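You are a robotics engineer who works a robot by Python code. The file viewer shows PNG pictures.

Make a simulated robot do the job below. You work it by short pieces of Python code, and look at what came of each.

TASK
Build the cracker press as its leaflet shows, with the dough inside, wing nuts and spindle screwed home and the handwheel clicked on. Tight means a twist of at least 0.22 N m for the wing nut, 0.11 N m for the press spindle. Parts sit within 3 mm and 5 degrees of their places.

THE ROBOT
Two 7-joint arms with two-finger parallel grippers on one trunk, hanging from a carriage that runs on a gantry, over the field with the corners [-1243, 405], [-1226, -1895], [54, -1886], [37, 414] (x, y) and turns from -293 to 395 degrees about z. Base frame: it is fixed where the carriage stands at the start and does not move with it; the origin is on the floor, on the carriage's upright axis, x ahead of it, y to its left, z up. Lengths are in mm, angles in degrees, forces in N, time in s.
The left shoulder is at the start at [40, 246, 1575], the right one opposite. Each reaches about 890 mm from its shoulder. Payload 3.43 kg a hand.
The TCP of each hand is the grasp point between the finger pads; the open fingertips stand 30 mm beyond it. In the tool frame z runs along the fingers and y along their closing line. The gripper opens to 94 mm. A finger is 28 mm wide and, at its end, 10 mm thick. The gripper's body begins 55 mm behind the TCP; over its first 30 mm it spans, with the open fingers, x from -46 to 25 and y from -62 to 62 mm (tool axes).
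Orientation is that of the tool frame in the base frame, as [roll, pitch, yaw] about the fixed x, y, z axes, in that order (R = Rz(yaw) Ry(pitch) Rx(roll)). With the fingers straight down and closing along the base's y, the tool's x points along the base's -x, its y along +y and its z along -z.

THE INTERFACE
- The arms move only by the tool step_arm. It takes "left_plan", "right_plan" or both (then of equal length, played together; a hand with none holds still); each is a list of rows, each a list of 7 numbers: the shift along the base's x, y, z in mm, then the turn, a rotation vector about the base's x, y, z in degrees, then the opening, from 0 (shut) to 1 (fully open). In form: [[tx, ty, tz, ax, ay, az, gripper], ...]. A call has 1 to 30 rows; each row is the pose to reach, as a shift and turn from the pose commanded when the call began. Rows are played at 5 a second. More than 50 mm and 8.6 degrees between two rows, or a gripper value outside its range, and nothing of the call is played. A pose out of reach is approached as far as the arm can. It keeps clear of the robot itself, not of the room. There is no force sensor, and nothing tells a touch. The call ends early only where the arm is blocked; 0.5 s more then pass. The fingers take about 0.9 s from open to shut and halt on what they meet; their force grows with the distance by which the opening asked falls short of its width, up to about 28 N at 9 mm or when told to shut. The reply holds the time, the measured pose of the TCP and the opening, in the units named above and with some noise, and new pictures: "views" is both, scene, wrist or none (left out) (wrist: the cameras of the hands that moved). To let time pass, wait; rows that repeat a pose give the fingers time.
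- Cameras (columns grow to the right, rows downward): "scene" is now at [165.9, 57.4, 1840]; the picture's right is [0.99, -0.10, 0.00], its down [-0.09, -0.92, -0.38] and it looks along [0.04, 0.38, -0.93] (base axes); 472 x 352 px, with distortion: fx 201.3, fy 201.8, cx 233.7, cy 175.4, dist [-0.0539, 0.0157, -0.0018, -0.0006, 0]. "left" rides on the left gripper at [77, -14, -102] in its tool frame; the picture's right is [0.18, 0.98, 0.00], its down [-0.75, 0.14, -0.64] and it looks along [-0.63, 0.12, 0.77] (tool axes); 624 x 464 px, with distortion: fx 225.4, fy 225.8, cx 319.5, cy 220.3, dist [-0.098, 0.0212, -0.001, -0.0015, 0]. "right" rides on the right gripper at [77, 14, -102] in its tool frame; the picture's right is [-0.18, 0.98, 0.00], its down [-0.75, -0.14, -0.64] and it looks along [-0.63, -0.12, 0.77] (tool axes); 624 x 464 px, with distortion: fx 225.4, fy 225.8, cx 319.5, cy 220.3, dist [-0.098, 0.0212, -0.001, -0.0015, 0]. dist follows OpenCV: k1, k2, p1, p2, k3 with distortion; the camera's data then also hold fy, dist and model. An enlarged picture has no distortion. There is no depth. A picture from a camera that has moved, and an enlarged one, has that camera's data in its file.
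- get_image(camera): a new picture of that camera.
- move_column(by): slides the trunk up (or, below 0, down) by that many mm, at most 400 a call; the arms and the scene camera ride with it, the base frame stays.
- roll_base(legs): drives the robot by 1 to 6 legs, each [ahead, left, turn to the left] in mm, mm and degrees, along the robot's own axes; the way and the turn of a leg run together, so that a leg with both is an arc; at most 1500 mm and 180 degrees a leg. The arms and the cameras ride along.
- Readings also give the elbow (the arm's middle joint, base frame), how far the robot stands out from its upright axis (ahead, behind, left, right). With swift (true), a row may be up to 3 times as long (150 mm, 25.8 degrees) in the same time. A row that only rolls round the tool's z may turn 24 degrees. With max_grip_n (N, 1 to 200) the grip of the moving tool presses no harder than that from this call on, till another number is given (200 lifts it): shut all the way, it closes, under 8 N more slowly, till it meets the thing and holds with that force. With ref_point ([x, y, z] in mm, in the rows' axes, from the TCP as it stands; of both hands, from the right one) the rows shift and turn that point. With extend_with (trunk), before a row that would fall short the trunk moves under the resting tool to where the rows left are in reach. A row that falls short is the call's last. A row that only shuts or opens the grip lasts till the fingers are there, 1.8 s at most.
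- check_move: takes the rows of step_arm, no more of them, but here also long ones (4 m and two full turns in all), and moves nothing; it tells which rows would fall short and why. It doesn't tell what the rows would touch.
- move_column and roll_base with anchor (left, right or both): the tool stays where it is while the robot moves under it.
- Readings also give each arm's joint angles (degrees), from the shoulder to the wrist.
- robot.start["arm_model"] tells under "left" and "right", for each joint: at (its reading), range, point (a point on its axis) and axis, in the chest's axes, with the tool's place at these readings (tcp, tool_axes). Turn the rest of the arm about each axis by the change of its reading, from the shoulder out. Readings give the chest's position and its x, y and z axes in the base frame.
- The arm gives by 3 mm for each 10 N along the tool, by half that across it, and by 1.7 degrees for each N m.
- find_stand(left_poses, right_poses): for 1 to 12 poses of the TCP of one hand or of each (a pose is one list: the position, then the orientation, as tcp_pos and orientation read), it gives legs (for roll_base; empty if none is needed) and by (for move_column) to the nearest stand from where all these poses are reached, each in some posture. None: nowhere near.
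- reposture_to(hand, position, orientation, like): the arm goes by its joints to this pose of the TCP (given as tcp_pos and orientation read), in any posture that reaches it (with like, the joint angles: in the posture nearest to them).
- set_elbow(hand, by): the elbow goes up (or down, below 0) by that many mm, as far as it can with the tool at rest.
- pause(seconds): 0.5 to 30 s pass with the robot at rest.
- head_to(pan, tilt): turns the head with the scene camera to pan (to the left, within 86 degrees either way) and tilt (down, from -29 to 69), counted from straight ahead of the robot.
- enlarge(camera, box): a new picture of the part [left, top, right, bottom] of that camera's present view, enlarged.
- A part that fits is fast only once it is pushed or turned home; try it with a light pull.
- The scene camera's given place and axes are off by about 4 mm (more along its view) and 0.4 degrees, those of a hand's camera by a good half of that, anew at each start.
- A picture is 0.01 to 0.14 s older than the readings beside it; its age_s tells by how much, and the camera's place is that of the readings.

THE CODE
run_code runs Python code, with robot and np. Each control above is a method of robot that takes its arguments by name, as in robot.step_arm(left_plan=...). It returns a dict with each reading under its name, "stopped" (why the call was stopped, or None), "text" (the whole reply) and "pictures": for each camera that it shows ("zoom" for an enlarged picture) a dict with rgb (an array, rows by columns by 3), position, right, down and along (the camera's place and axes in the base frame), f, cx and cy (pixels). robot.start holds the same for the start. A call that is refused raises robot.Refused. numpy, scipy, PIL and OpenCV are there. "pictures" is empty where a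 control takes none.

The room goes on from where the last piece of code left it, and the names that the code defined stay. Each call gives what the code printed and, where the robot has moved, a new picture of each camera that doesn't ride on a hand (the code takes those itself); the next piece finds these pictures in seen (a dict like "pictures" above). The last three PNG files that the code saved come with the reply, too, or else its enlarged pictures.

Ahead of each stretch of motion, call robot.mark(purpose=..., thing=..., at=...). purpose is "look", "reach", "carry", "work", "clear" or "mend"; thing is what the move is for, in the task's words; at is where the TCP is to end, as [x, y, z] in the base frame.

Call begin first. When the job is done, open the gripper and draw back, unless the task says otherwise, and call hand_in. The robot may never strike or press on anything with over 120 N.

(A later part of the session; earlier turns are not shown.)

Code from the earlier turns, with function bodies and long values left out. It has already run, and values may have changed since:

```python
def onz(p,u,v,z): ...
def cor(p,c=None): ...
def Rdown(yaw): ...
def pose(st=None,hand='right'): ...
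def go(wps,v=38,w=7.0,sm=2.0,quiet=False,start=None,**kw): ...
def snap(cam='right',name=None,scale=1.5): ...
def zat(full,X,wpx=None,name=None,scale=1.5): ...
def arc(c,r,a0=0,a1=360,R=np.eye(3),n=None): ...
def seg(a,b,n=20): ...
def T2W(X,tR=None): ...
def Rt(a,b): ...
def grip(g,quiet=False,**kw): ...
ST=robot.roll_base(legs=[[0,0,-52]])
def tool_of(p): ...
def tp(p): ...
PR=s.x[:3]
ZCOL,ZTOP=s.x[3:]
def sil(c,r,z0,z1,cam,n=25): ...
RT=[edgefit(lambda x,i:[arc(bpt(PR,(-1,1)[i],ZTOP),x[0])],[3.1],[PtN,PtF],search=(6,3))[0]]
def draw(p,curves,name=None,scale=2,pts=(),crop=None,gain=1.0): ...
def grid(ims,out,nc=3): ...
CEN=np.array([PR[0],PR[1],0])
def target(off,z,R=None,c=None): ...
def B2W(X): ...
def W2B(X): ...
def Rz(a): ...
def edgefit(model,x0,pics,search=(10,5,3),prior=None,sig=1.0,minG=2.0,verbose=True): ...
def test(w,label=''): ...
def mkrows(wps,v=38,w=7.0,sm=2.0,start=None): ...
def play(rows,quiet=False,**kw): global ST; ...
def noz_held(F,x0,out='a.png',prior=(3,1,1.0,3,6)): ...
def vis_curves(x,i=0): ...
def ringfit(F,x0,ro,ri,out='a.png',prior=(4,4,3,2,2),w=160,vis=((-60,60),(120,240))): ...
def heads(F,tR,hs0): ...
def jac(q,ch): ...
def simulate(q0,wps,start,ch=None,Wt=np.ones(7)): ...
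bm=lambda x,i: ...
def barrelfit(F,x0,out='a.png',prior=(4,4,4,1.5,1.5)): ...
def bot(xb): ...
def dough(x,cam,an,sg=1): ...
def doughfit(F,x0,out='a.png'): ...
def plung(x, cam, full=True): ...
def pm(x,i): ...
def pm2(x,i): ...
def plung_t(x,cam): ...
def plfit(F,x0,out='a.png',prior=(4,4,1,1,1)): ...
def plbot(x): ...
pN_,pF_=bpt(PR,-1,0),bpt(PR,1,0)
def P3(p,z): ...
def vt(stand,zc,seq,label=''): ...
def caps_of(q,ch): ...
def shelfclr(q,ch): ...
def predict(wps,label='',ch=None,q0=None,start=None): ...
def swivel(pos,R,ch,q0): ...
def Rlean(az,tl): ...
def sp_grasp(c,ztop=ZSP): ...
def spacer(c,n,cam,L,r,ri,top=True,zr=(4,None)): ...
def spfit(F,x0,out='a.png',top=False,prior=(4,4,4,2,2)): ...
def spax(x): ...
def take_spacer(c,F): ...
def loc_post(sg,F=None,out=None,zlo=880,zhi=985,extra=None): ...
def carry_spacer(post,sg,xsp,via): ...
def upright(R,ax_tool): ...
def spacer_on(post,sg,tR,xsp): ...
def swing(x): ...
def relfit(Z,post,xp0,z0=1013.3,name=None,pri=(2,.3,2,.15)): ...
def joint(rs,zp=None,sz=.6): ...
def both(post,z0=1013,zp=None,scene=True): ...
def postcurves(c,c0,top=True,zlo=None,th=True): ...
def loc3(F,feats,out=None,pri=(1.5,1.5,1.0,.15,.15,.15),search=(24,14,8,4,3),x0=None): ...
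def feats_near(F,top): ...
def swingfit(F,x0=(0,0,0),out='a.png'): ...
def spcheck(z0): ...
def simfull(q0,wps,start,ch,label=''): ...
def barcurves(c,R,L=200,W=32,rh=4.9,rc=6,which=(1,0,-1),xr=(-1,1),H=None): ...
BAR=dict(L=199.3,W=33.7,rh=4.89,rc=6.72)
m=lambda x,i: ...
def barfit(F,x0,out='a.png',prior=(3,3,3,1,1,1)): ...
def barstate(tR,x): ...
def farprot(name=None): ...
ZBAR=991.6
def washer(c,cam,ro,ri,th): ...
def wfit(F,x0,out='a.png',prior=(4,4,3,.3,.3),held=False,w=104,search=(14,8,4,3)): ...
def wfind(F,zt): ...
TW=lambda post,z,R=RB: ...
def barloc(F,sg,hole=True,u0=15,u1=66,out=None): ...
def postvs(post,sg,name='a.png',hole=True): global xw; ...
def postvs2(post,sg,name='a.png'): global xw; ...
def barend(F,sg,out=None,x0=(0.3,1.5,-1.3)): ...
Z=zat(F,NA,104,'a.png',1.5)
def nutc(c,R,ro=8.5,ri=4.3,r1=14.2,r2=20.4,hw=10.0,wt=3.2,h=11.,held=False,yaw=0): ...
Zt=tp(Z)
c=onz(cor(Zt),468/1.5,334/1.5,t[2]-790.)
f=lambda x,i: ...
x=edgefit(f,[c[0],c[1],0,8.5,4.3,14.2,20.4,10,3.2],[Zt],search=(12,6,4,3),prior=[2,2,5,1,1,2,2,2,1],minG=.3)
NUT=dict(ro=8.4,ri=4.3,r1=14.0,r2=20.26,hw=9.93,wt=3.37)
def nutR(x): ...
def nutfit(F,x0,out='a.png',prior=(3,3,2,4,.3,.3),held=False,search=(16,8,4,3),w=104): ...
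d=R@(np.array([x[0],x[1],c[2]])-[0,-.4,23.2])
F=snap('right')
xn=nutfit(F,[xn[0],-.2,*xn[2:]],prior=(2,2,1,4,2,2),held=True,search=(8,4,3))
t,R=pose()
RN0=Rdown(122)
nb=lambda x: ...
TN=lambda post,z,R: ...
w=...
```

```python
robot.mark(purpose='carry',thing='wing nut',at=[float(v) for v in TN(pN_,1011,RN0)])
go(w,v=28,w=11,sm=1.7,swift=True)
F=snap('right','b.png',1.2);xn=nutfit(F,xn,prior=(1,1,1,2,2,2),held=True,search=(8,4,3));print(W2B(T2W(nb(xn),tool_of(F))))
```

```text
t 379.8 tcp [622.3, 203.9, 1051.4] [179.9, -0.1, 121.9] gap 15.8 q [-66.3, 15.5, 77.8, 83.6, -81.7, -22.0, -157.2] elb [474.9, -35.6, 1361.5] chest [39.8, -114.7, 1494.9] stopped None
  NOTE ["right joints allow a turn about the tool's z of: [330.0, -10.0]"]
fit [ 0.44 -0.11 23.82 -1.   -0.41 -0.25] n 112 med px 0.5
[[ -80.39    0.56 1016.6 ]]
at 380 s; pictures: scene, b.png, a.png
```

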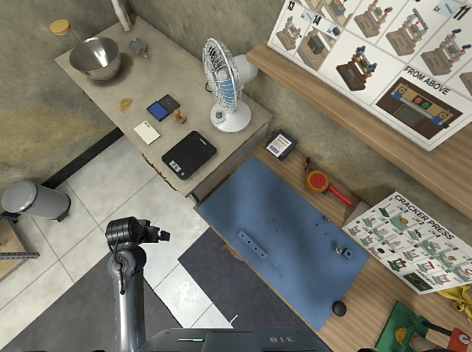

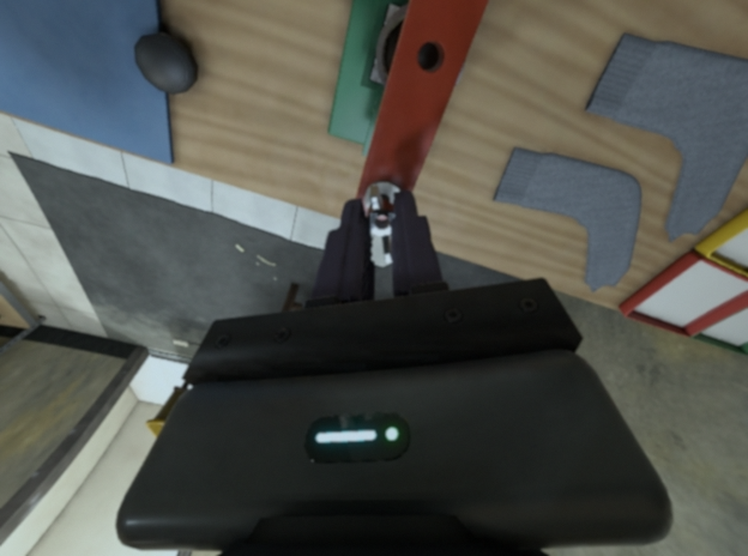

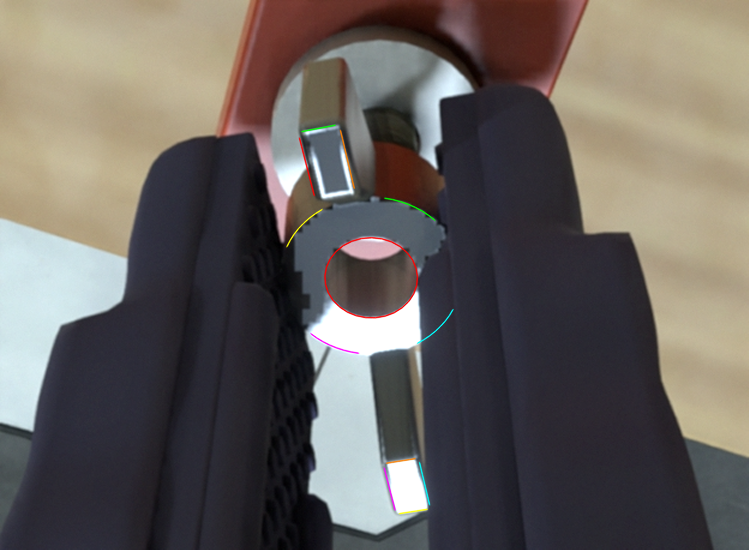

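```python
def barloc2(F,sg,out=None,x0=(0,0,0,.2),u0=15,u1=66):
    Zs_=[zat(F,np.ravel(B2W([sg*45,0,ZBAR])),170),zat(F,np.ravel(B2W([0,0,ZBAR])),104)];cam=W2B(cor(F)['position']).ravel()
    def f(x,i):
        R=Rz(PR[2]+x[3]);c=np.array([CEN[0]+x[0],CEN[1]+x[1],ZBAR+x[2]])
        if i==1: return [arc(c,BAR['rc'],n=30)]
        return [seg(np.array([sg*u0,s*BAR['W']/2,z]),np.array([sg*u1,s*BAR['W']/2,z]),30)@R.T+c for s in (1,-1) for z in ([-15.6] if s*cam[1]>19 else [0])]
    x=edgefit(f,x0,Zs_,search=(16,8,4,3),prior=[3,3,3,.3],minG=1)
    if out: grid([draw(p,f(x,i),None,.8) for i,p in enumerate(Zs_)],out,2)
    return x
def postfrombar(F,sg,xb_,name='a.png'):
    p=np.array([CEN[0]+xb_[0]-.1,CEN[1]+xb_[1]-.25,ZBAR+xb_[2]])+Rz(PR[2]+xb_[3]-.18)@[sg*80,0,0]
    Z=zat(F,p+[0,0,6],60);cam=cor(Z)['position'];an=np.degrees(np.arctan2(*(cam-p)[[1,0]]))
    f=lambda x,i:[arc(p+[x[0],x[1],4],12,an-35,an+100,n=30)]
    x=edgefit(f,[0.,0.],[Z],search=(14,8,4),prior=[2,2],minG=.5)
    draw(Z,f(x,0)+[arc(p+[x[0],x[1],4],4.5,an-90,an+90)]+sil(p*[1,1,0],3.85,p[2]+4,p[2]+12,cam,10)+[arc(p+[0,0,4],3.85,an-90,an+90)],name,1.3,gain=1.5)
    return p+[0,0,19.5],x
xb_=barloc2(F,-1,'b.png');pt,xo=postfrombar(F,-1,xb_);print('post-nut',pt-T2W(nb(xn),tool_of(F)),'washer off',xo)
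```

```text
fit [ 1.32 -1.91 -0.64 -0.02] n 90 med px 0.27
fit [ 0.43 -0.58] n 30 med px 0.26
post-nut [ 1.47 -1.75 -6.13] washer off [ 0.43 -0.58]
at 380 s; pictures: b.png, a.png
```

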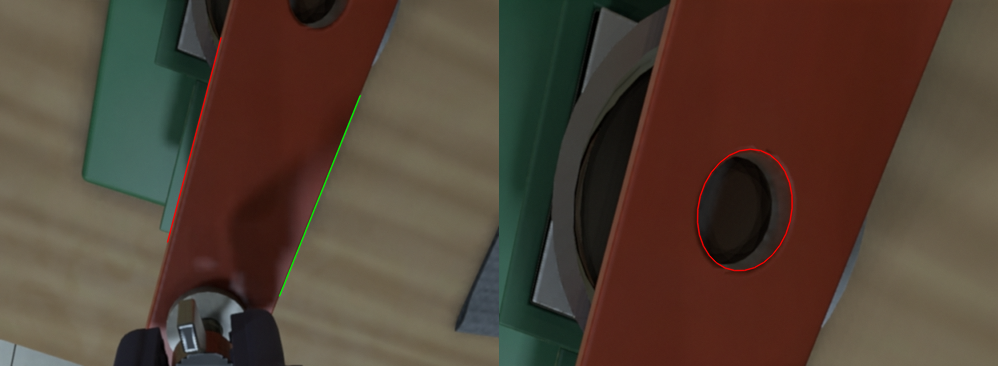

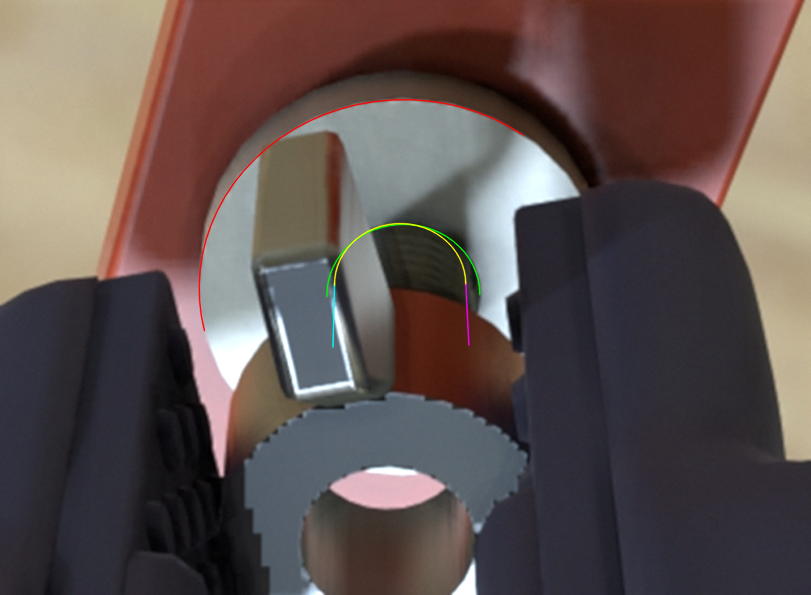

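```python
def nutcheck(sg,held=True,**kw):
    global xn,xb_,F,pt
    F=snap('right');xn=nutfit(F,xn,'b.png',prior=(1,1,1,3,1.5,1.5),held=held,search=(8,4,3))
    xb_=barloc2(F,sg,None,xb_,**kw);pt,xo=postfrombar(F,sg,xb_);d=pt-T2W(nb(xn),tool_of(F));print('post-nut',d.round(2),'washer off',xo);return d
play([[1.1,-1.3,-2,0,0,0,0],[1.25,-1.45,-4.3,0,0,0,0]])
d=nutcheck(-1)
```

```text
t 380.5 tcp [623.6, 204.4, 1046.1] [179.9, -0.1, 121.9] gap 15.8 q [-66.1, 15.6, 77.4, 82.8, -81.1, -22.0, -158.0] elb [472.0, -33.1, 1360.4] chest [39.7, -114.8, 1494.9] stopped None
  NOTE ["right joints allow a turn about the tool's z of: [330.0, -10.0]"]
fit [ 0.18 -0.15 24.18 -1.04 -0.41 -0.44] n 112 med px 0.53
fit [ 2.21 -0.32 -1.59 -0.01] n 90 med px 0.47
fit [ 0.49 -0.6 ] n 30 med px 0.25
post-nut [-0.48 -0.2  -2.  ] washer off [ 0.49 -0.6 ]
at 381 s; pictures: scene, b.png, a.png
```

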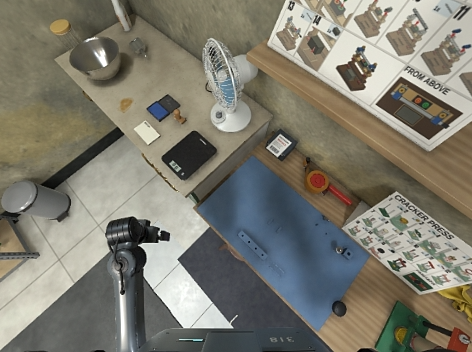

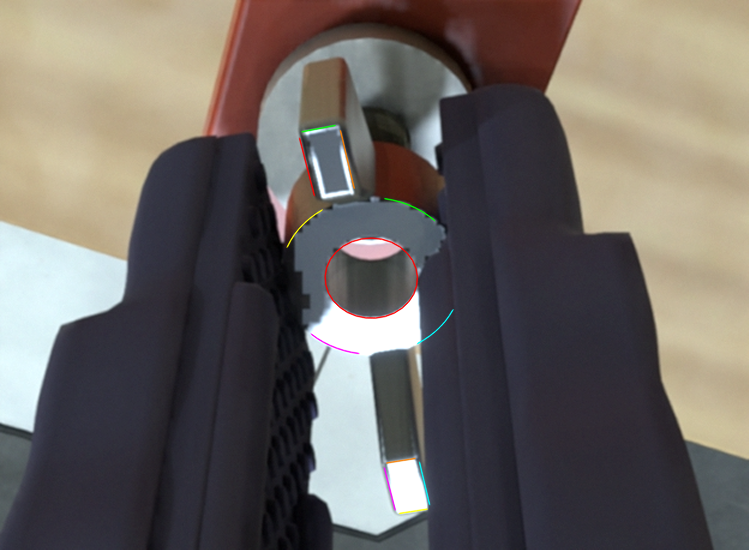

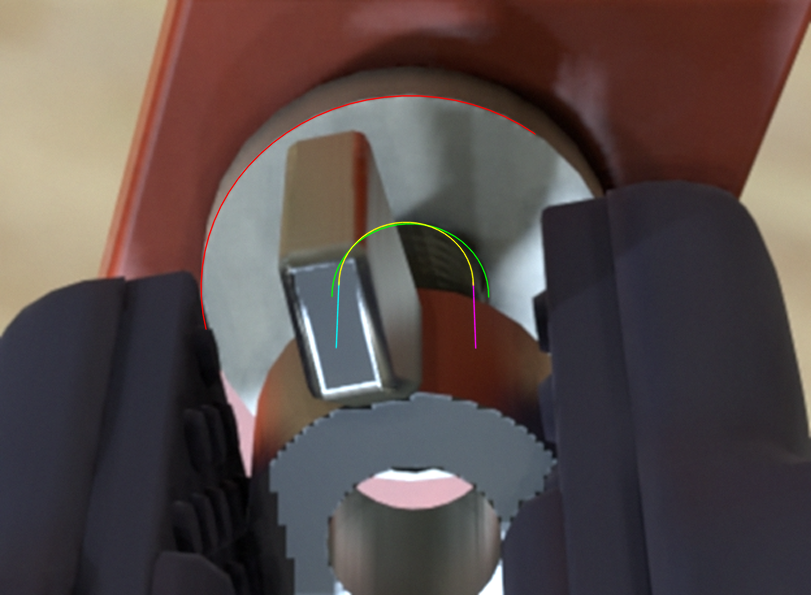

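```python
play([[-.2,-.15,-1.7,0,0,0,0],[-.2,-.15,-3.4,0,0,0,0],[-.2,-.15,-5,0,0,0,0]])
d=nutcheck(-1)
```

```text
t 381.3 tcp [624.1, 204.1, 1042.8] [179.9, -0.1, 121.9] gap 15.8 q [-65.8, 15.6, 76.9, 82.4, -80.5, -22.1, -158.4] elb [472.6, -31.9, 1358.6] chest [39.7, -114.8, 1494.9] stopped None
  NOTE ["right joints allow a turn about the tool's z of: [330.0, -10.0]"]
fit [ 0.11 -0.18 24.33 -1.06 -0.31 -0.5 ] n 112 med px 0.43
fit [ 0.1  -1.83 -2.65 -0.05] n 90 med px 0.39
fit [0.09 0.95] n 30 med px 0.64
post-nut [-0.21 -0.57  2.49] washer off [0.09 0.95]
at 381 s; pictures: scene, b.png, a.png
```

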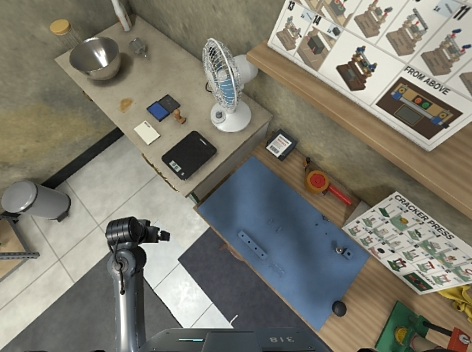

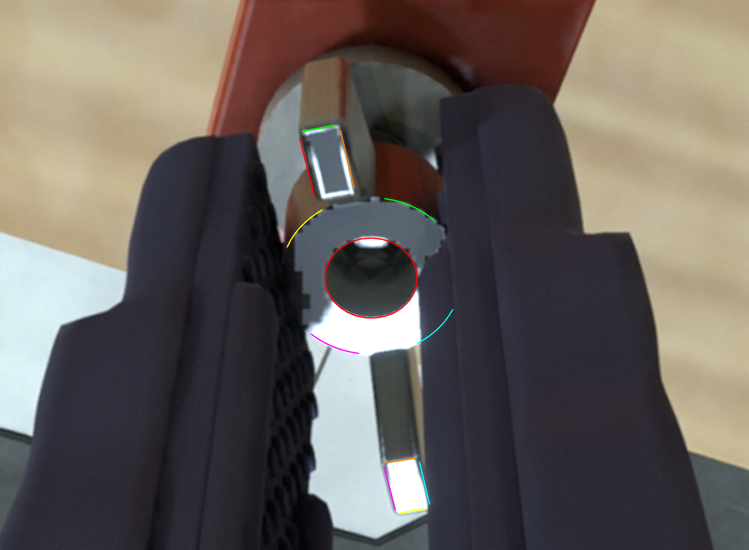

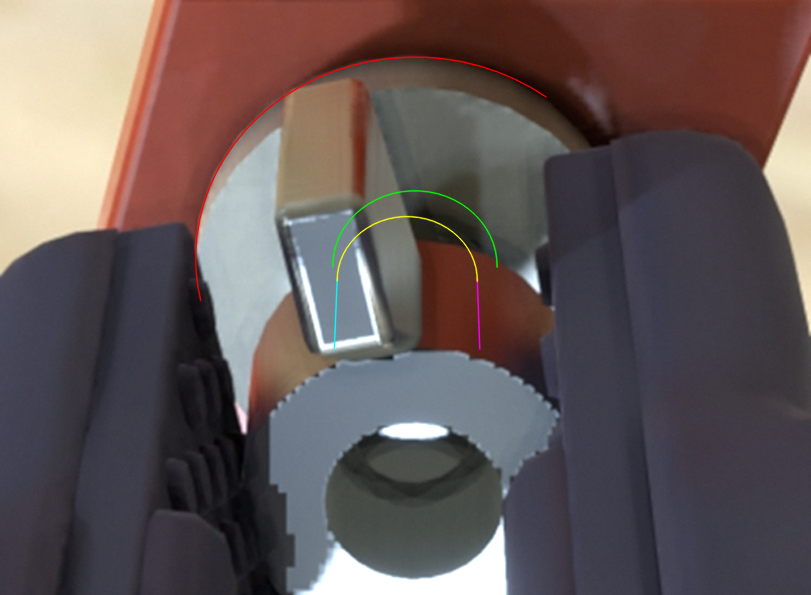

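```python
robot.mark(purpose='work',thing='wing nut',at=[623.,203.,1030.])
def turnrows(ang,dz,g=0,rate=16.,dxy=(0,0),z0=0.):
    n=int(np.ceil(abs(ang)/rate))+1;s=np.r_[.5,np.ones(n-2),.5] if n>2 else np.ones(n);s=np.cumsum(s)/s.sum()
    return [[dxy[0]*min(1,3*k),dxy[1]*min(1,3*k),-(z0*min(1,4*k)+dz*k),0,0,-ang*k,g] for k in s]
play(turnrows(120,.5,z0=1.5,rate=12),swift=True)
F=snap('right','c.png',1.2);xn=nutfit(F,xn,'b.png',prior=(1,1,1,3,1.5,1.5),held=True,search=(8,4,3));zat(F,T2W(xn[:3],tool_of(F)),50,'a.png');
```

```text
t 384.5 tcp [623.8, 203.3, 1040.2] [-179.8, 0.1, 2.0] gap 15.8 q [-63.3, 15.2, 79.3, 81.3, -82.6, -24.7, -39.8] elb [469.9, -27.4, 1346.3] chest [37.5, -115.0, 1495.4] stopped None
  NOTE ["right joints allow a turn about the tool's z of: [210.0, -130.0]"]
fit [ 0.01 -0.16 24.51 -0.48  0.61 -1.04] n 112 med px 0.46
at 385 s; pictures: scene, c.png, b.png, a.png
```

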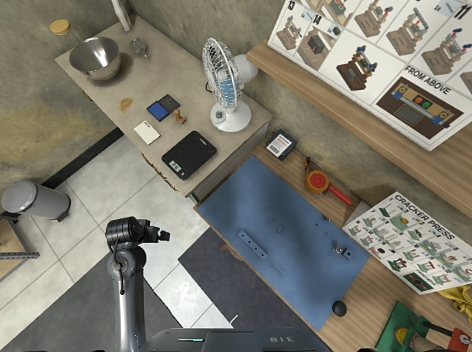

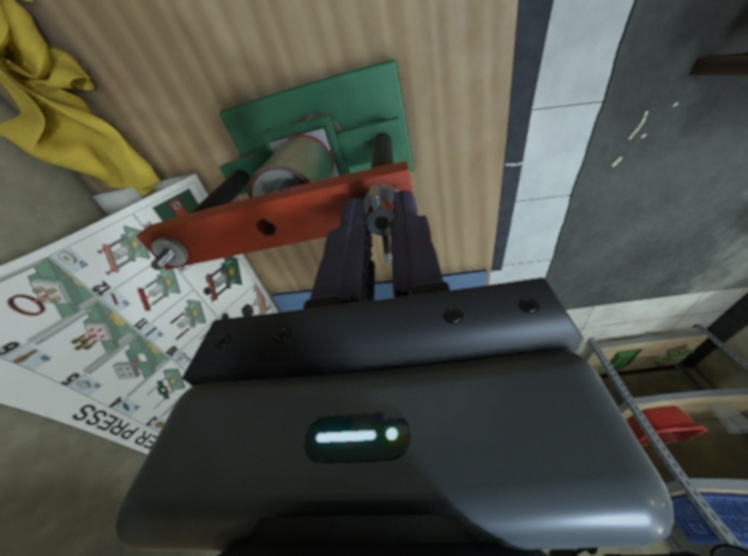

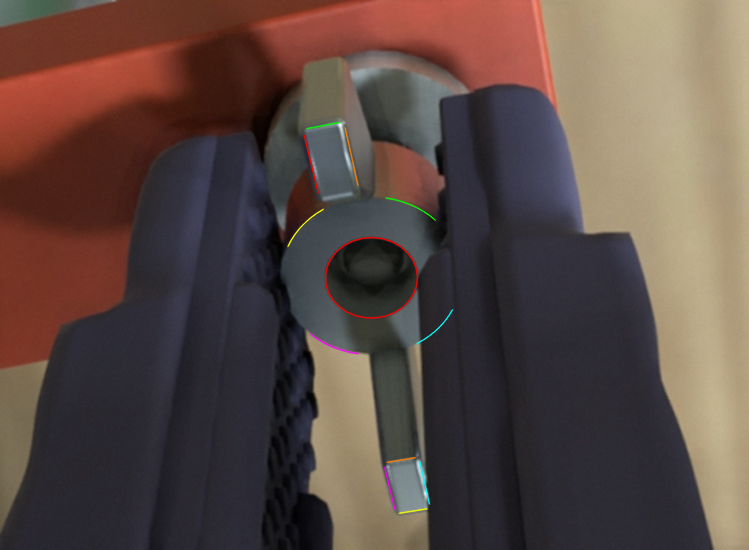

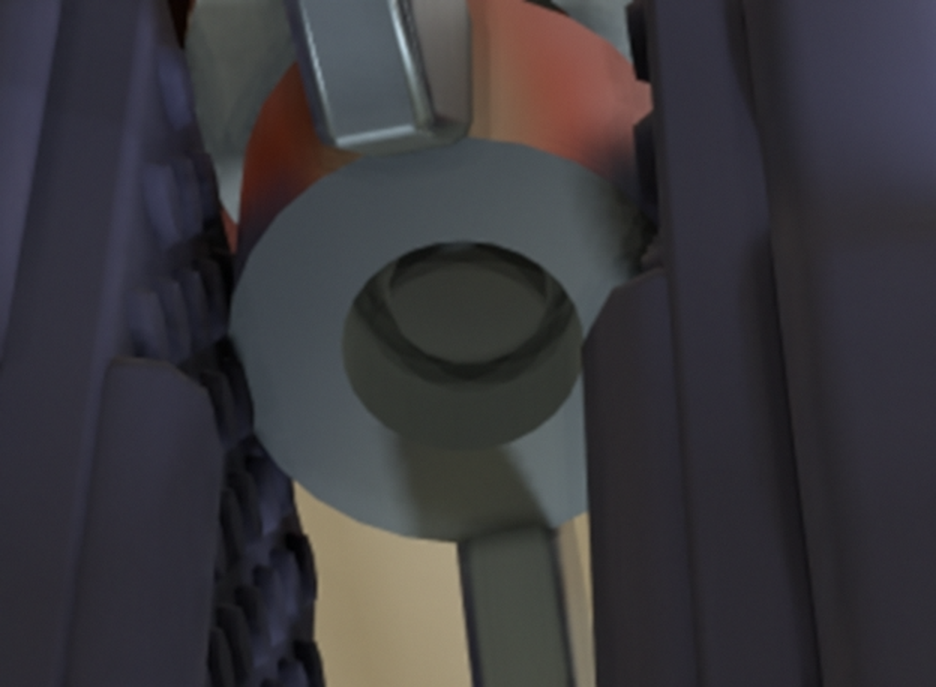

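```python
def tipdepth(F,xn,d0,name='a.png',search=(24,14,8,4)):
    P_=tp(zat(F,T2W(xn[:3],tool_of(F)),50));R=nutR(xn)
    f=lambda x,i:[arc(xn[:3]+R@[0,x[1],x[0]],RT[0],100,280,R=R,n=30)]
    x=edgefit(f,[d0,0.],[P_],search=search,prior=[3,.3],minG=.2)
    if name: draw(P_,f(x,0)+[arc(xn[:3],4.3,R=R)],name,1.1,gain=2)
    return x[0]
def posefull(F,out=None):
    """hand pose from the far post's tip and the bar"""
    xb=barloc2(F,-1,out,(0,0,-1,0));return xb
td=tipdepth(F,xn,5.);print('tip below hub top',td,'-> nut bottom z',ZTOP+td-11)
xb_=barloc2(F,-1,'b.png',(0,0,-1,0),u0=-60,u1=50);print('nut bottom by bar',T2W(nb(xn),tool_of(F))[2]-xb_[2])
```

```text
fit [3.75 0.27] n 30 med px 0.25
tip below hub top 3.745669188836227 -> nut bottom z 1003.8733347474329
fit [-1.8   0.83 -3.84  0.06] n 75 med px 0.23
nut bottom by bar 1006.7181295814008
at 385 s; pictures: a.png, b.png
```

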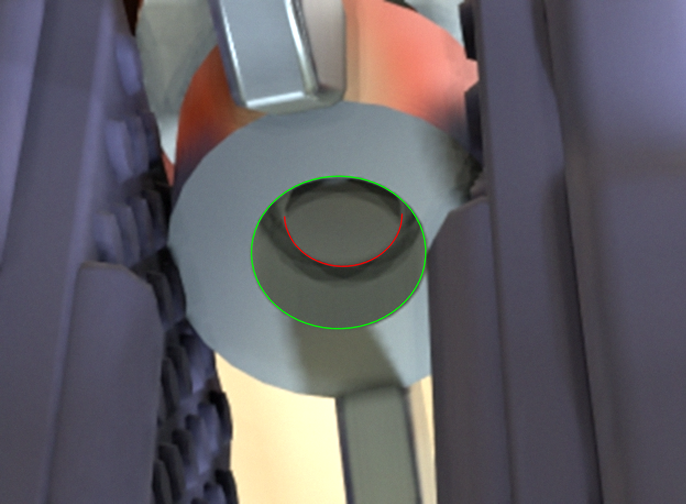

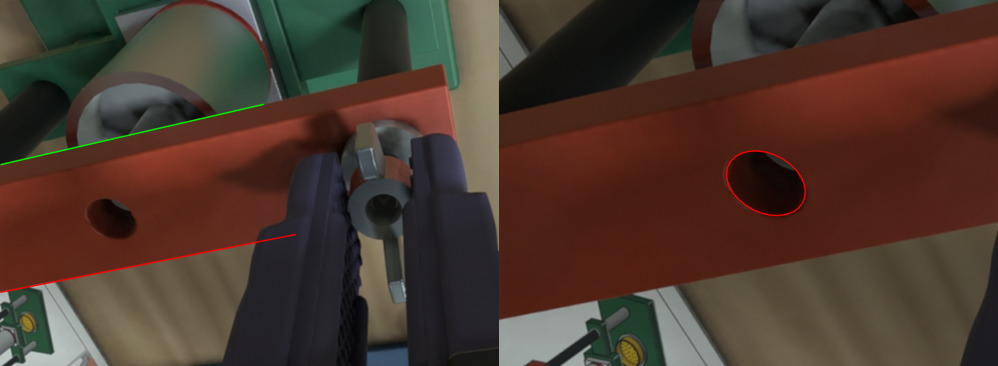

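```python
play(turnrows(195,1.5,rate=15),swift=True)
F=snap('right','c.png',1.2);xn=nutfit(F,xn,'b.png',prior=(1,1,.3,3,1.5,1.5),held=True,search=(8,4,3));td=tipdepth(F,xn,td-1);print(td)
```

```text
t 387.8 tcp [624.3, 204.8, 1039.6] [180.0, 0.0, 167.2] gap 15.8 q [-61.9, 15.1, 80.5, 80.7, -83.8, -26.5, 154.3] elb [462.7, -30.2, 1339.4] chest [37.7, -114.9, 1495.4] stopped None
  NOTE ["right joints allow a turn about the tool's z of: [10.0, -320.0]"]
fit [ 0.09 -0.15 24.37 -0.66 -0.52  0.2 ] n 112 med px 0.51
fit [3.09 0.03] n 30 med px 0.28
3.0932944798841184
at 388 s; pictures: scene, c.png, b.png, a.png
```

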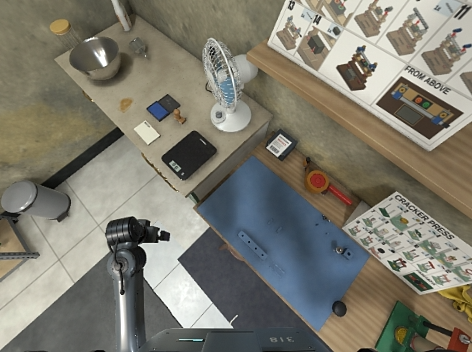

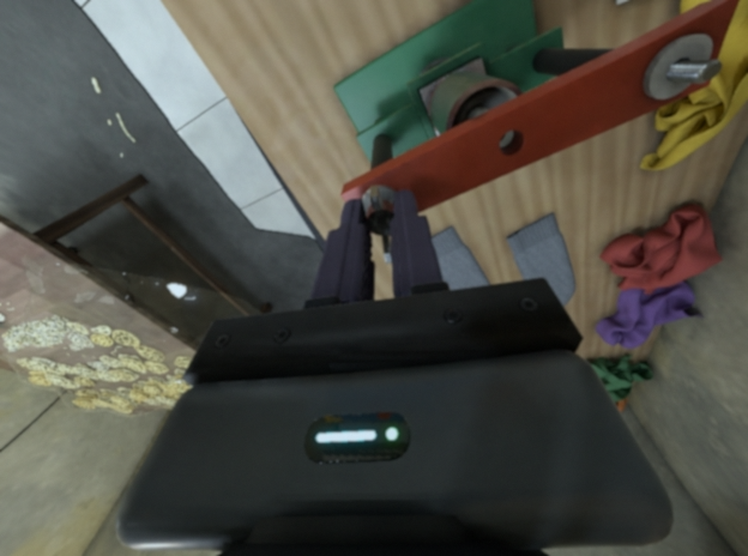

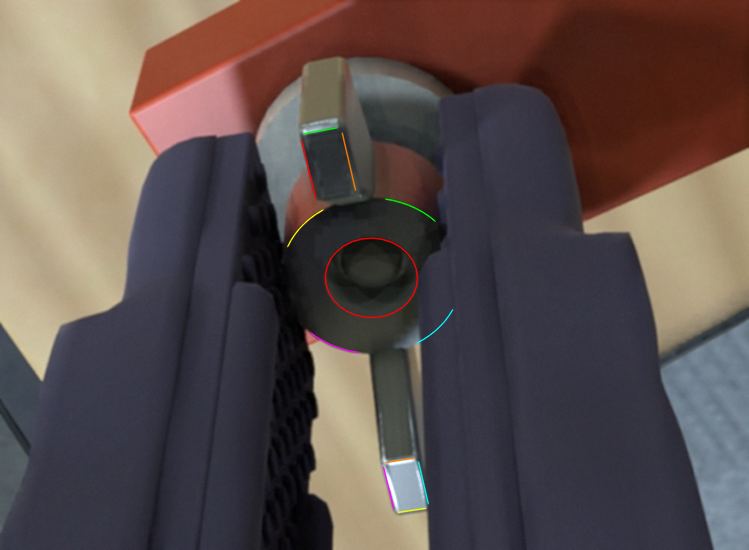

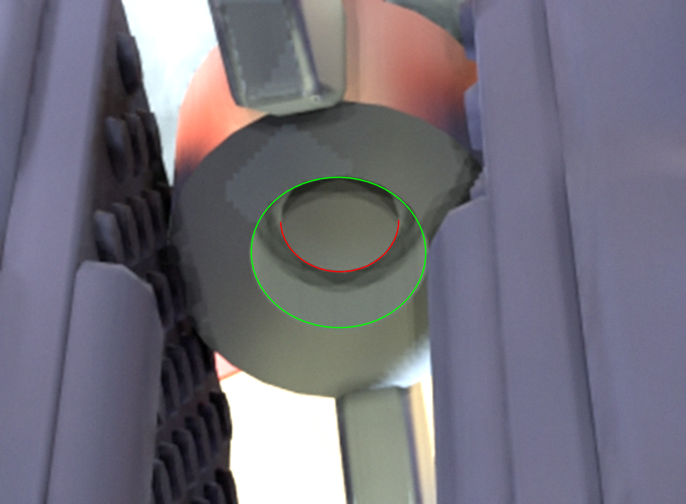

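```python
PITCH=1.25
def backrows(ang,dz=0.,g=.6,rate=23.,dxy=(0,0)):
    return [[0,0,0,0,0,0,g]]+turnrows(-ang,-dz,g,rate,dxy)
def nutlook(dyaw=0,dz=0,held=False,name='b.png'):
    global xn,F
    F=snap('right');x0=xn.copy();x0[3]=(x0[3]+dyaw+90)%180-90;x0[2]+=dz;x0[4:]=0
    xn=nutfit(F,x0,name,prior=(2,2,1,6,.7,.7),held=held,search=(24,14,8,4,3) if not held else (12,8,4,3));return xn
play(backrows(200,1.5),swift=True)
nutlook(200,1.0);td=tipdepth(F,xn,td);print(td)
```

```text
t 391.2 tcp [624.7, 203.9, 1039.6] [179.9, 0.2, 6.8] gap 56.0 q [-66.3, 16.1, 75.7, 81.9, -79.6, -21.4, -43.1] elb [476.4, -29.4, 1361.7] chest [37.5, -115.5, 1496.8] stopped None
  NOTE ["right joints allow a turn about the tool's z of: [210.0, -130.0]"]
fit [ 0.21 -0.44 28.07 19.44  0.42  0.66] n 120 med px 0.22
fit [-0.22 -0.01] n 30 med px 0.14
-0.21716141482693072
at 391 s; pictures: scene, b.png, a.png
```

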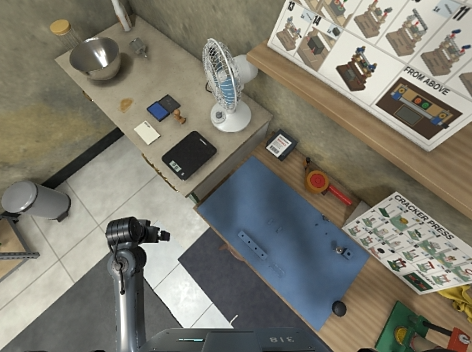

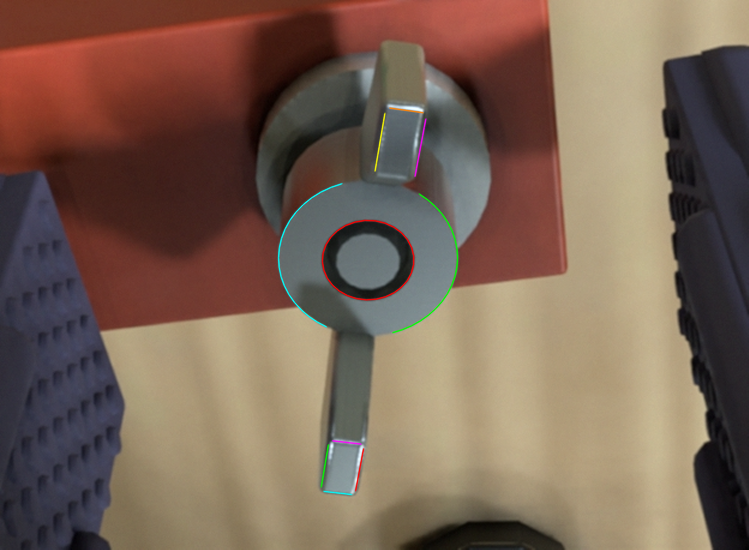

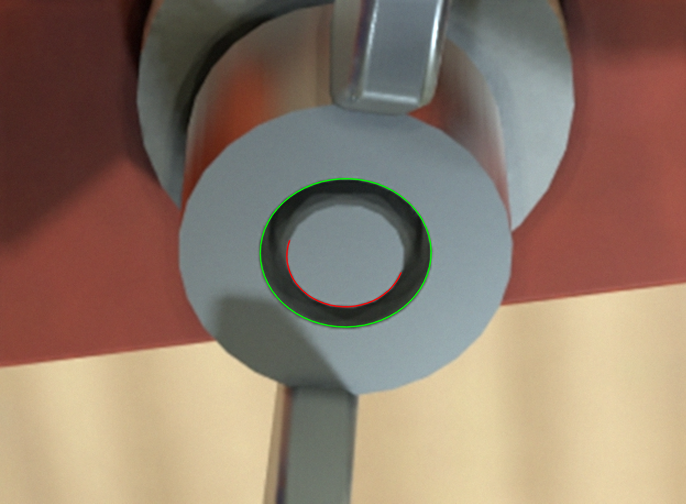

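```python
play([[0,0,-2.2,0,0,0,.5],[0,0,-4.2,0,0,0,.42],[0,0,-4.2,0,0,0,0]],quiet=True)
nutlook(0,-4.2,held=True,name='c.png');td0=tipdepth(F,xn,td,None)
play(turnrows(203,.7,z0=1.2,rate=18),swift=True)
nutlook(held=True);td=tipdepth(F,xn,td0-.7);print(td0,td)
```

```text
fit [-1.05 -0.13 24.61 19.74  0.82  0.44] n 110 med px 0.29
fit [-0.29  0.01] n 30 med px 0.24
t 395.9 tcp [622.2, 203.9, 1034.6] [179.8, 0.0, 163.7] gap 14.9 q [-60.5, 14.7, 80.9, 80.1, -83.7, -27.8, 156.6] elb [462.1, -26.5, 1335.6] chest [37.5, -115.2, 1497.0] stopped None
  NOTE ["right joints allow a turn about the tool's z of: [10.0, -330.0]"]
fit [-1.14 -0.11 24.71 20.2  -0.47  0.09] n 111 med px 0.5
fit [-0.94 -0.  ] n 30 med px 0.23
-0.28861935671260924 -0.9391789099417458
at 396 s; pictures: scene, c.png, b.png, a.png
```

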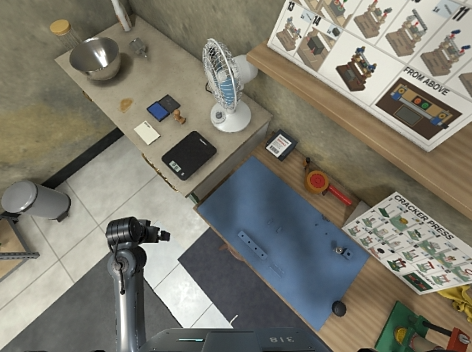

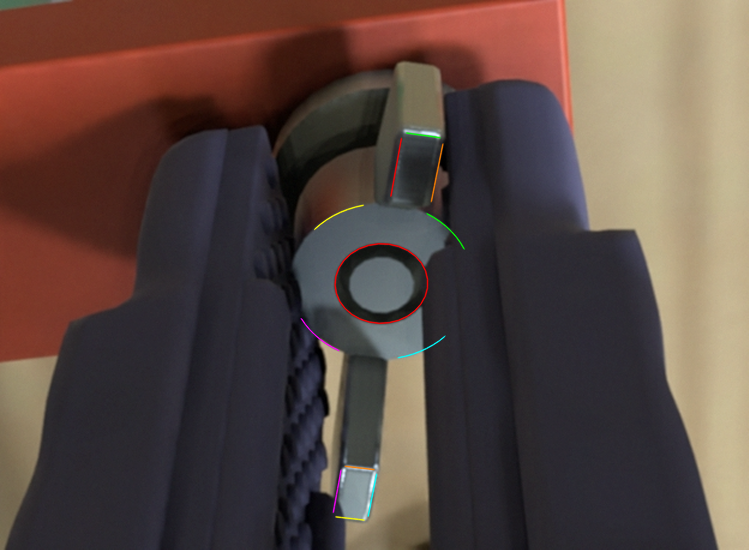

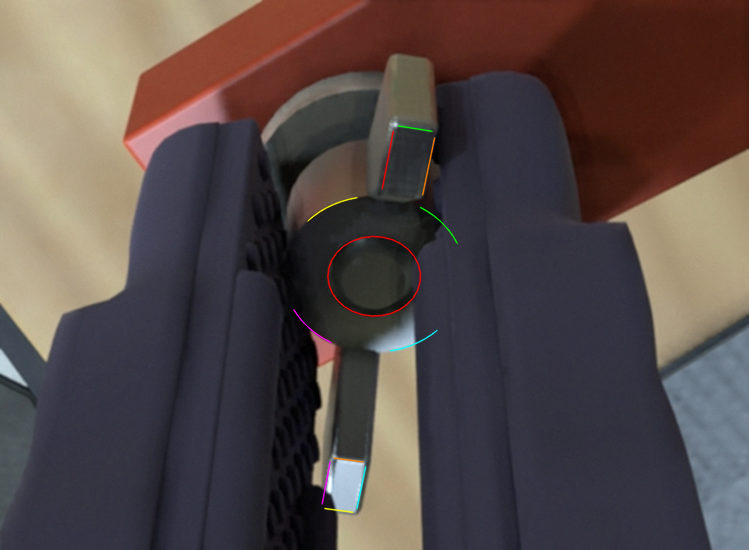

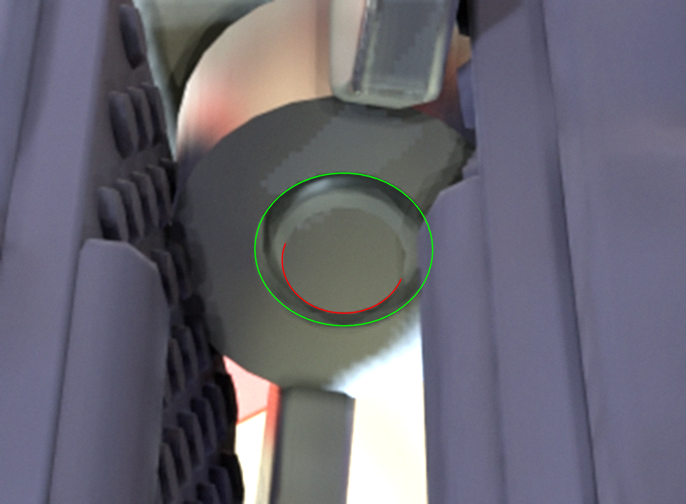

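```python
def gapfit(F,xn,g0,name='c.png'):
    P_=tp(zat(F,T2W(xn[:3]+[0,0,8],tool_of(F)),70));R=Rt(xn[4],xn[5])
    f=lambda x,i:[arc(xn[:3]+R@[0,0,x[0]],8.4,30,75,R=R,n=12),arc(xn[:3]+R@[0,0,x[0]],8.4,-75,-30,R=R,n=12),arc(xn[:3]+R@[x[2],x[3],x[1]],12,25,110,R=R,n=20),arc(xn[:3]+R@[x[2],x[3],x[1]],12,-110,-25,R=R,n=20)]
    x=edgefit(f,[11,11+g0,0,0],[P_],search=(10,6,3),prior=[2,2,.4,.4],minG=.3)
    if name: draw(P_,f(x,0),name,1.1,gain=1.6)
    return x
def stroke(back,fwd,lift=0.,press=.6,gN=None,look=True):
    global td
    play(backrows(back,lift),swift=True,quiet=True)
    nutlook(back,0,name='c.png');tda=tipdepth(F,xn,td,None)
    if ST['stopped'] or np.hypot(xn[0],xn[1])>2.2 or abs(xn[3])>25: print('CHECK',xn,ST['stopped']);return False
    dxy=(tool_of(F)[1]@[xn[0],xn[1]+.15,0])[:2]*.6
    rows=[[0,0,0,0,0,0,0]]+turnrows(fwd,PITCH*fwd/360,z0=press,rate=22,dxy=dxy)
    play(rows,swift=True,**({'max_grip_n':gN} if gN else {}))
    d0=xn[3];nutlook(held=True);td=tipdepth(F,xn,tda-PITCH*fwd/360,search=(10,6,4));print('tip',round(tda,2),'->',round(td,2),'slip',round(xn[3]-d0,1));return not ST['stopped']
ok=stroke(318,318,lift=.6) and stroke(222,222,lift=.6)
```

```text
fit [  0.6    0.11  23.85 -21.99   0.18   0.68] n 120 med px 0.5
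fit [-2.24 -0.08] n 30 med px 1.77
t 405.3 tcp [624.0, 203.8, 1032.7] [-180.0, 0.0, 163.8] gap 15.1 q [-59.8, 14.7, 81.8, 79.5, -84.4, -28.6, 156.0] elb [458.7, -26.8, 1326.5] chest [38.2, -113.9, 1496.1] stopped None
  NOTE ["right joints allow a turn about the tool's z of: [10.0, -330.0]"]
fit [  0.31   0.28  23.98 -21.65  -0.58   0.12] n 107 med px 0.84
fit [-3.58  0.42] n 30 med px 0.53
tip -2.24 -> -3.58 slip 0.3
fit [ 0.06  0.64 24.88 21.37  0.36  0.32] n 120 med px 0.27
fit [-2.07  0.02] n 30 med px 0.27
t 412.2 tcp [623.4, 204.5, 1032.4] [-180.0, 0.0, 163.5] gap 15.3 q [-60.0, 14.7, 81.3, 79.8, -84.0, -28.3, 156.5] elb [458.8, -27.7, 1333.1] chest [38.5, -114.0, 1496.2] stopped None
  NOTE ["right joints allow a turn about the tool's z of: [10.0, -330.0]"]
fit [-0.79 -0.3  25.48 21.94  0.51 -0.02] n 112 med px 0.62
fit [-2.75 -0.08] n 30 med px 1.53
tip -2.07 -> -2.75 slip 0.6
at 412 s; pictures: scene, c.png, b.png, a.png
```

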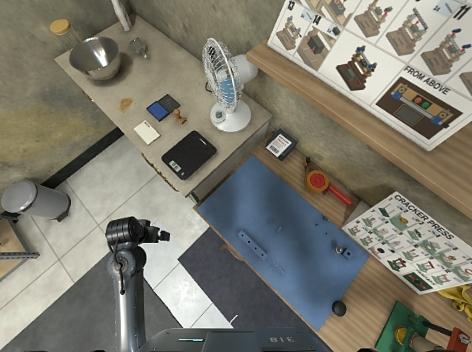

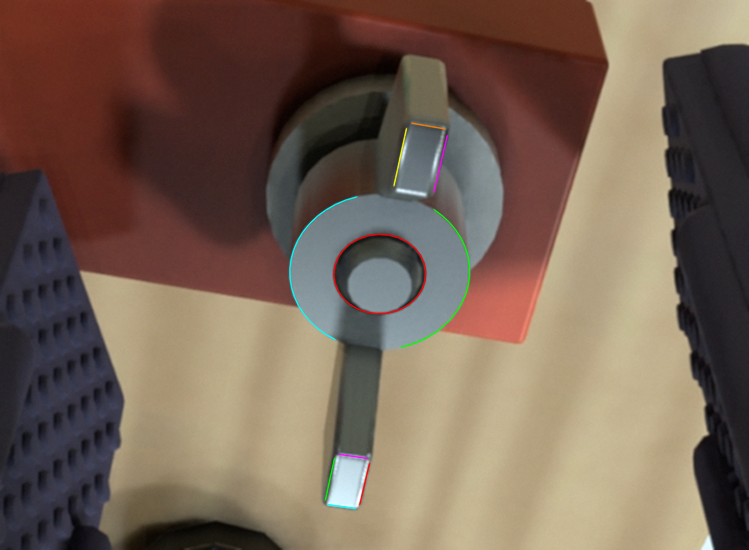

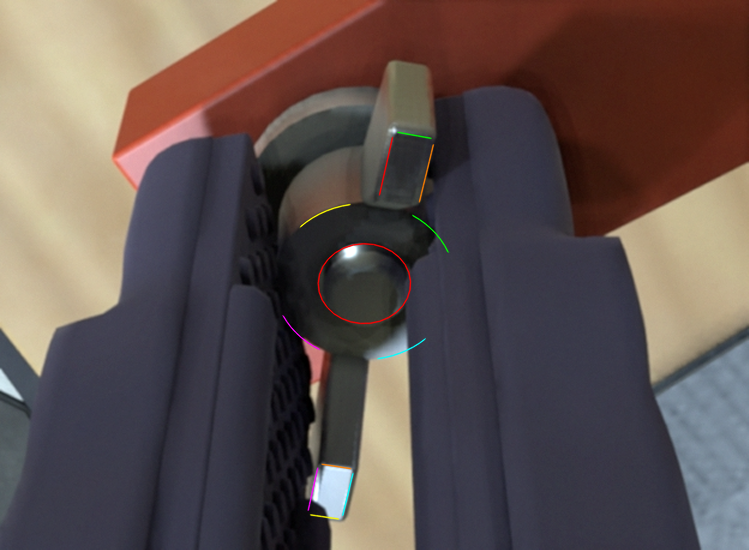

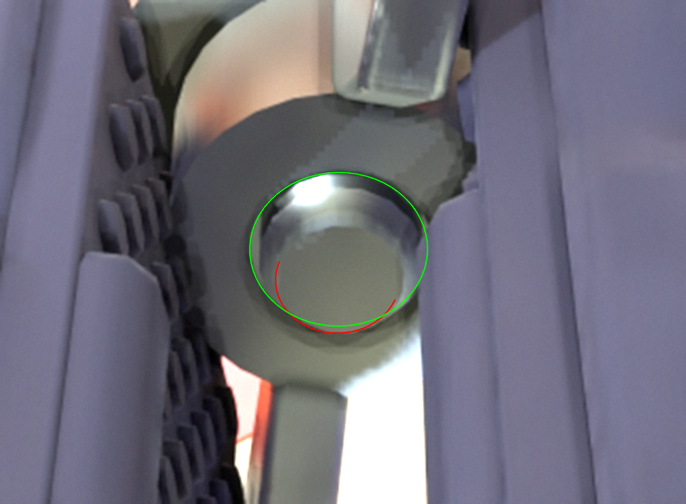

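```python
play(backrows(318,.3),swift=True)
nutlook(318,0,name='b.png');td=tipdepth(F,xn,-2.8,search=(8,5,3));gapfit(F,xn,1.7)
```

```text
t 416.4 tcp [623.4, 204.1, 1031.0] [179.7, 0.1, 121.9] gap 55.9 q [-66.6, 16.1, 74.2, 81.9, -77.7, -21.2, -158.4] elb [474.5, -30.9, 1361.3] chest [37.9, -115.1, 1494.8] stopped None
  NOTE ["right joints allow a turn about the tool's z of: [330.0, -10.0]"]
fit [ -0.18   0.43  22.96 -20.99  -0.11  -0.16] n 120 med px 0.52
fit [-2.71 -0.01] n 30 med px 0.28
fit [11.01 14.09 -1.04 -0.35] n 63 med px 0.36
at 416 s; pictures: scene, b.png, a.png, c.png
```

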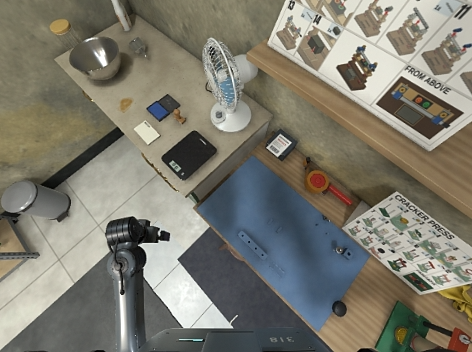

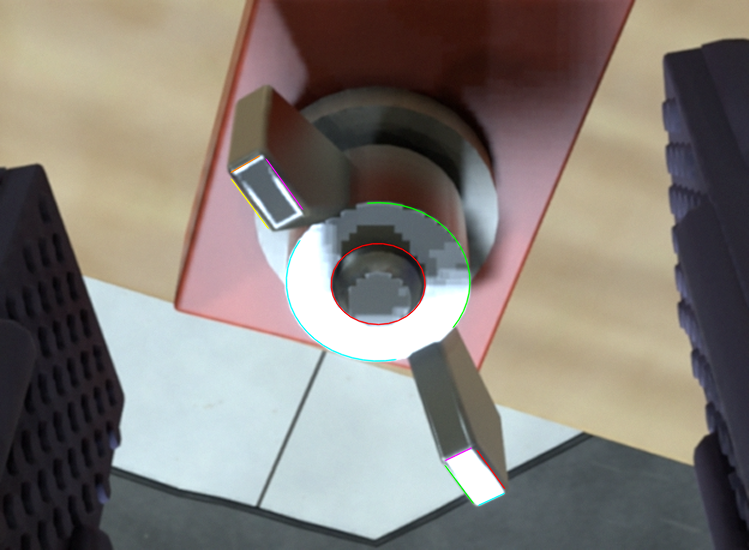

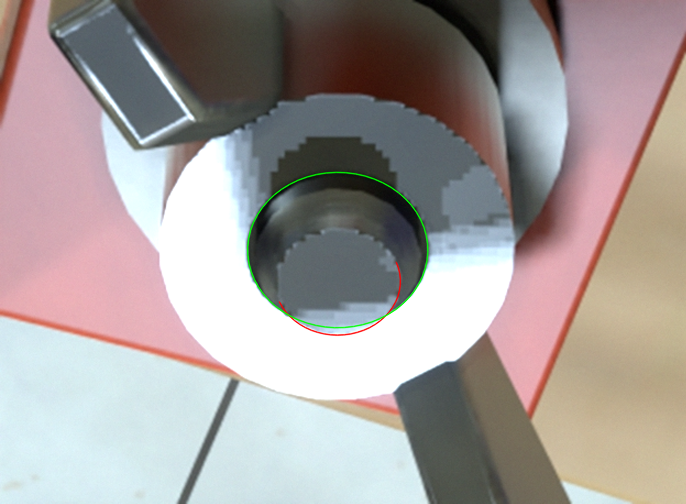

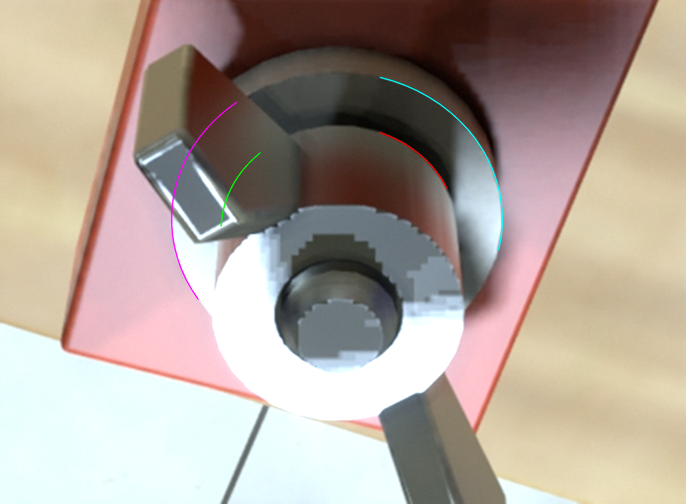

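```python
play([[0,0,0,0,0,0,0]]+turnrows(318,1.1,rate=22),swift=True)
d0=xn[3];nutlook(held=True,name=None);print('slip',xn[3]-d0)
play(backrows(222,.3),swift=True)
nutlook(222,0,name='b.png');td=tipdepth(F,xn,-3.8,search=(8,5,3));gapfit(F,xn,1.0)
```

```text
t 421.0 tcp [625.3, 204.2, 1030.6] [-179.8, -0.1, 163.7] gap 14.9 q [-59.6, 14.8, 81.3, 79.3, -83.9, -28.6, 155.8] elb [462.2, -23.7, 1328.1] chest [38.3, -113.6, 1496.1] stopped None
  NOTE ["right joints allow a turn about the tool's z of: [10.0, -330.0]"]
fit [ -0.44   0.36  23.29 -22.28   0.34  -0.6 ] n 107 med px 1.19
slip -1.2902876997598334
t 424.4 tcp [624.8, 204.5, 1031.0] [179.9, 0.2, 25.9] gap 56.3 q [-66.5, 16.4, 74.0, 81.3, -77.7, -21.0, -62.6] elb [473.9, -29.4, 1363.2] chest [38.0, -113.6, 1496.1] stopped None
  NOTE ["right joints allow a turn about the tool's z of: [230.0, -110.0]"]
fit [ 0.08  0.21 23.17 21.39  0.46  0.36] n 120 med px 0.49
fit [-3.78  0.03] n 30 med px 0.25
fit [10.65 13.39 -0.95  0.54] n 62 med px 0.43
at 424 s; pictures: scene, b.png, a.png, c.png
```

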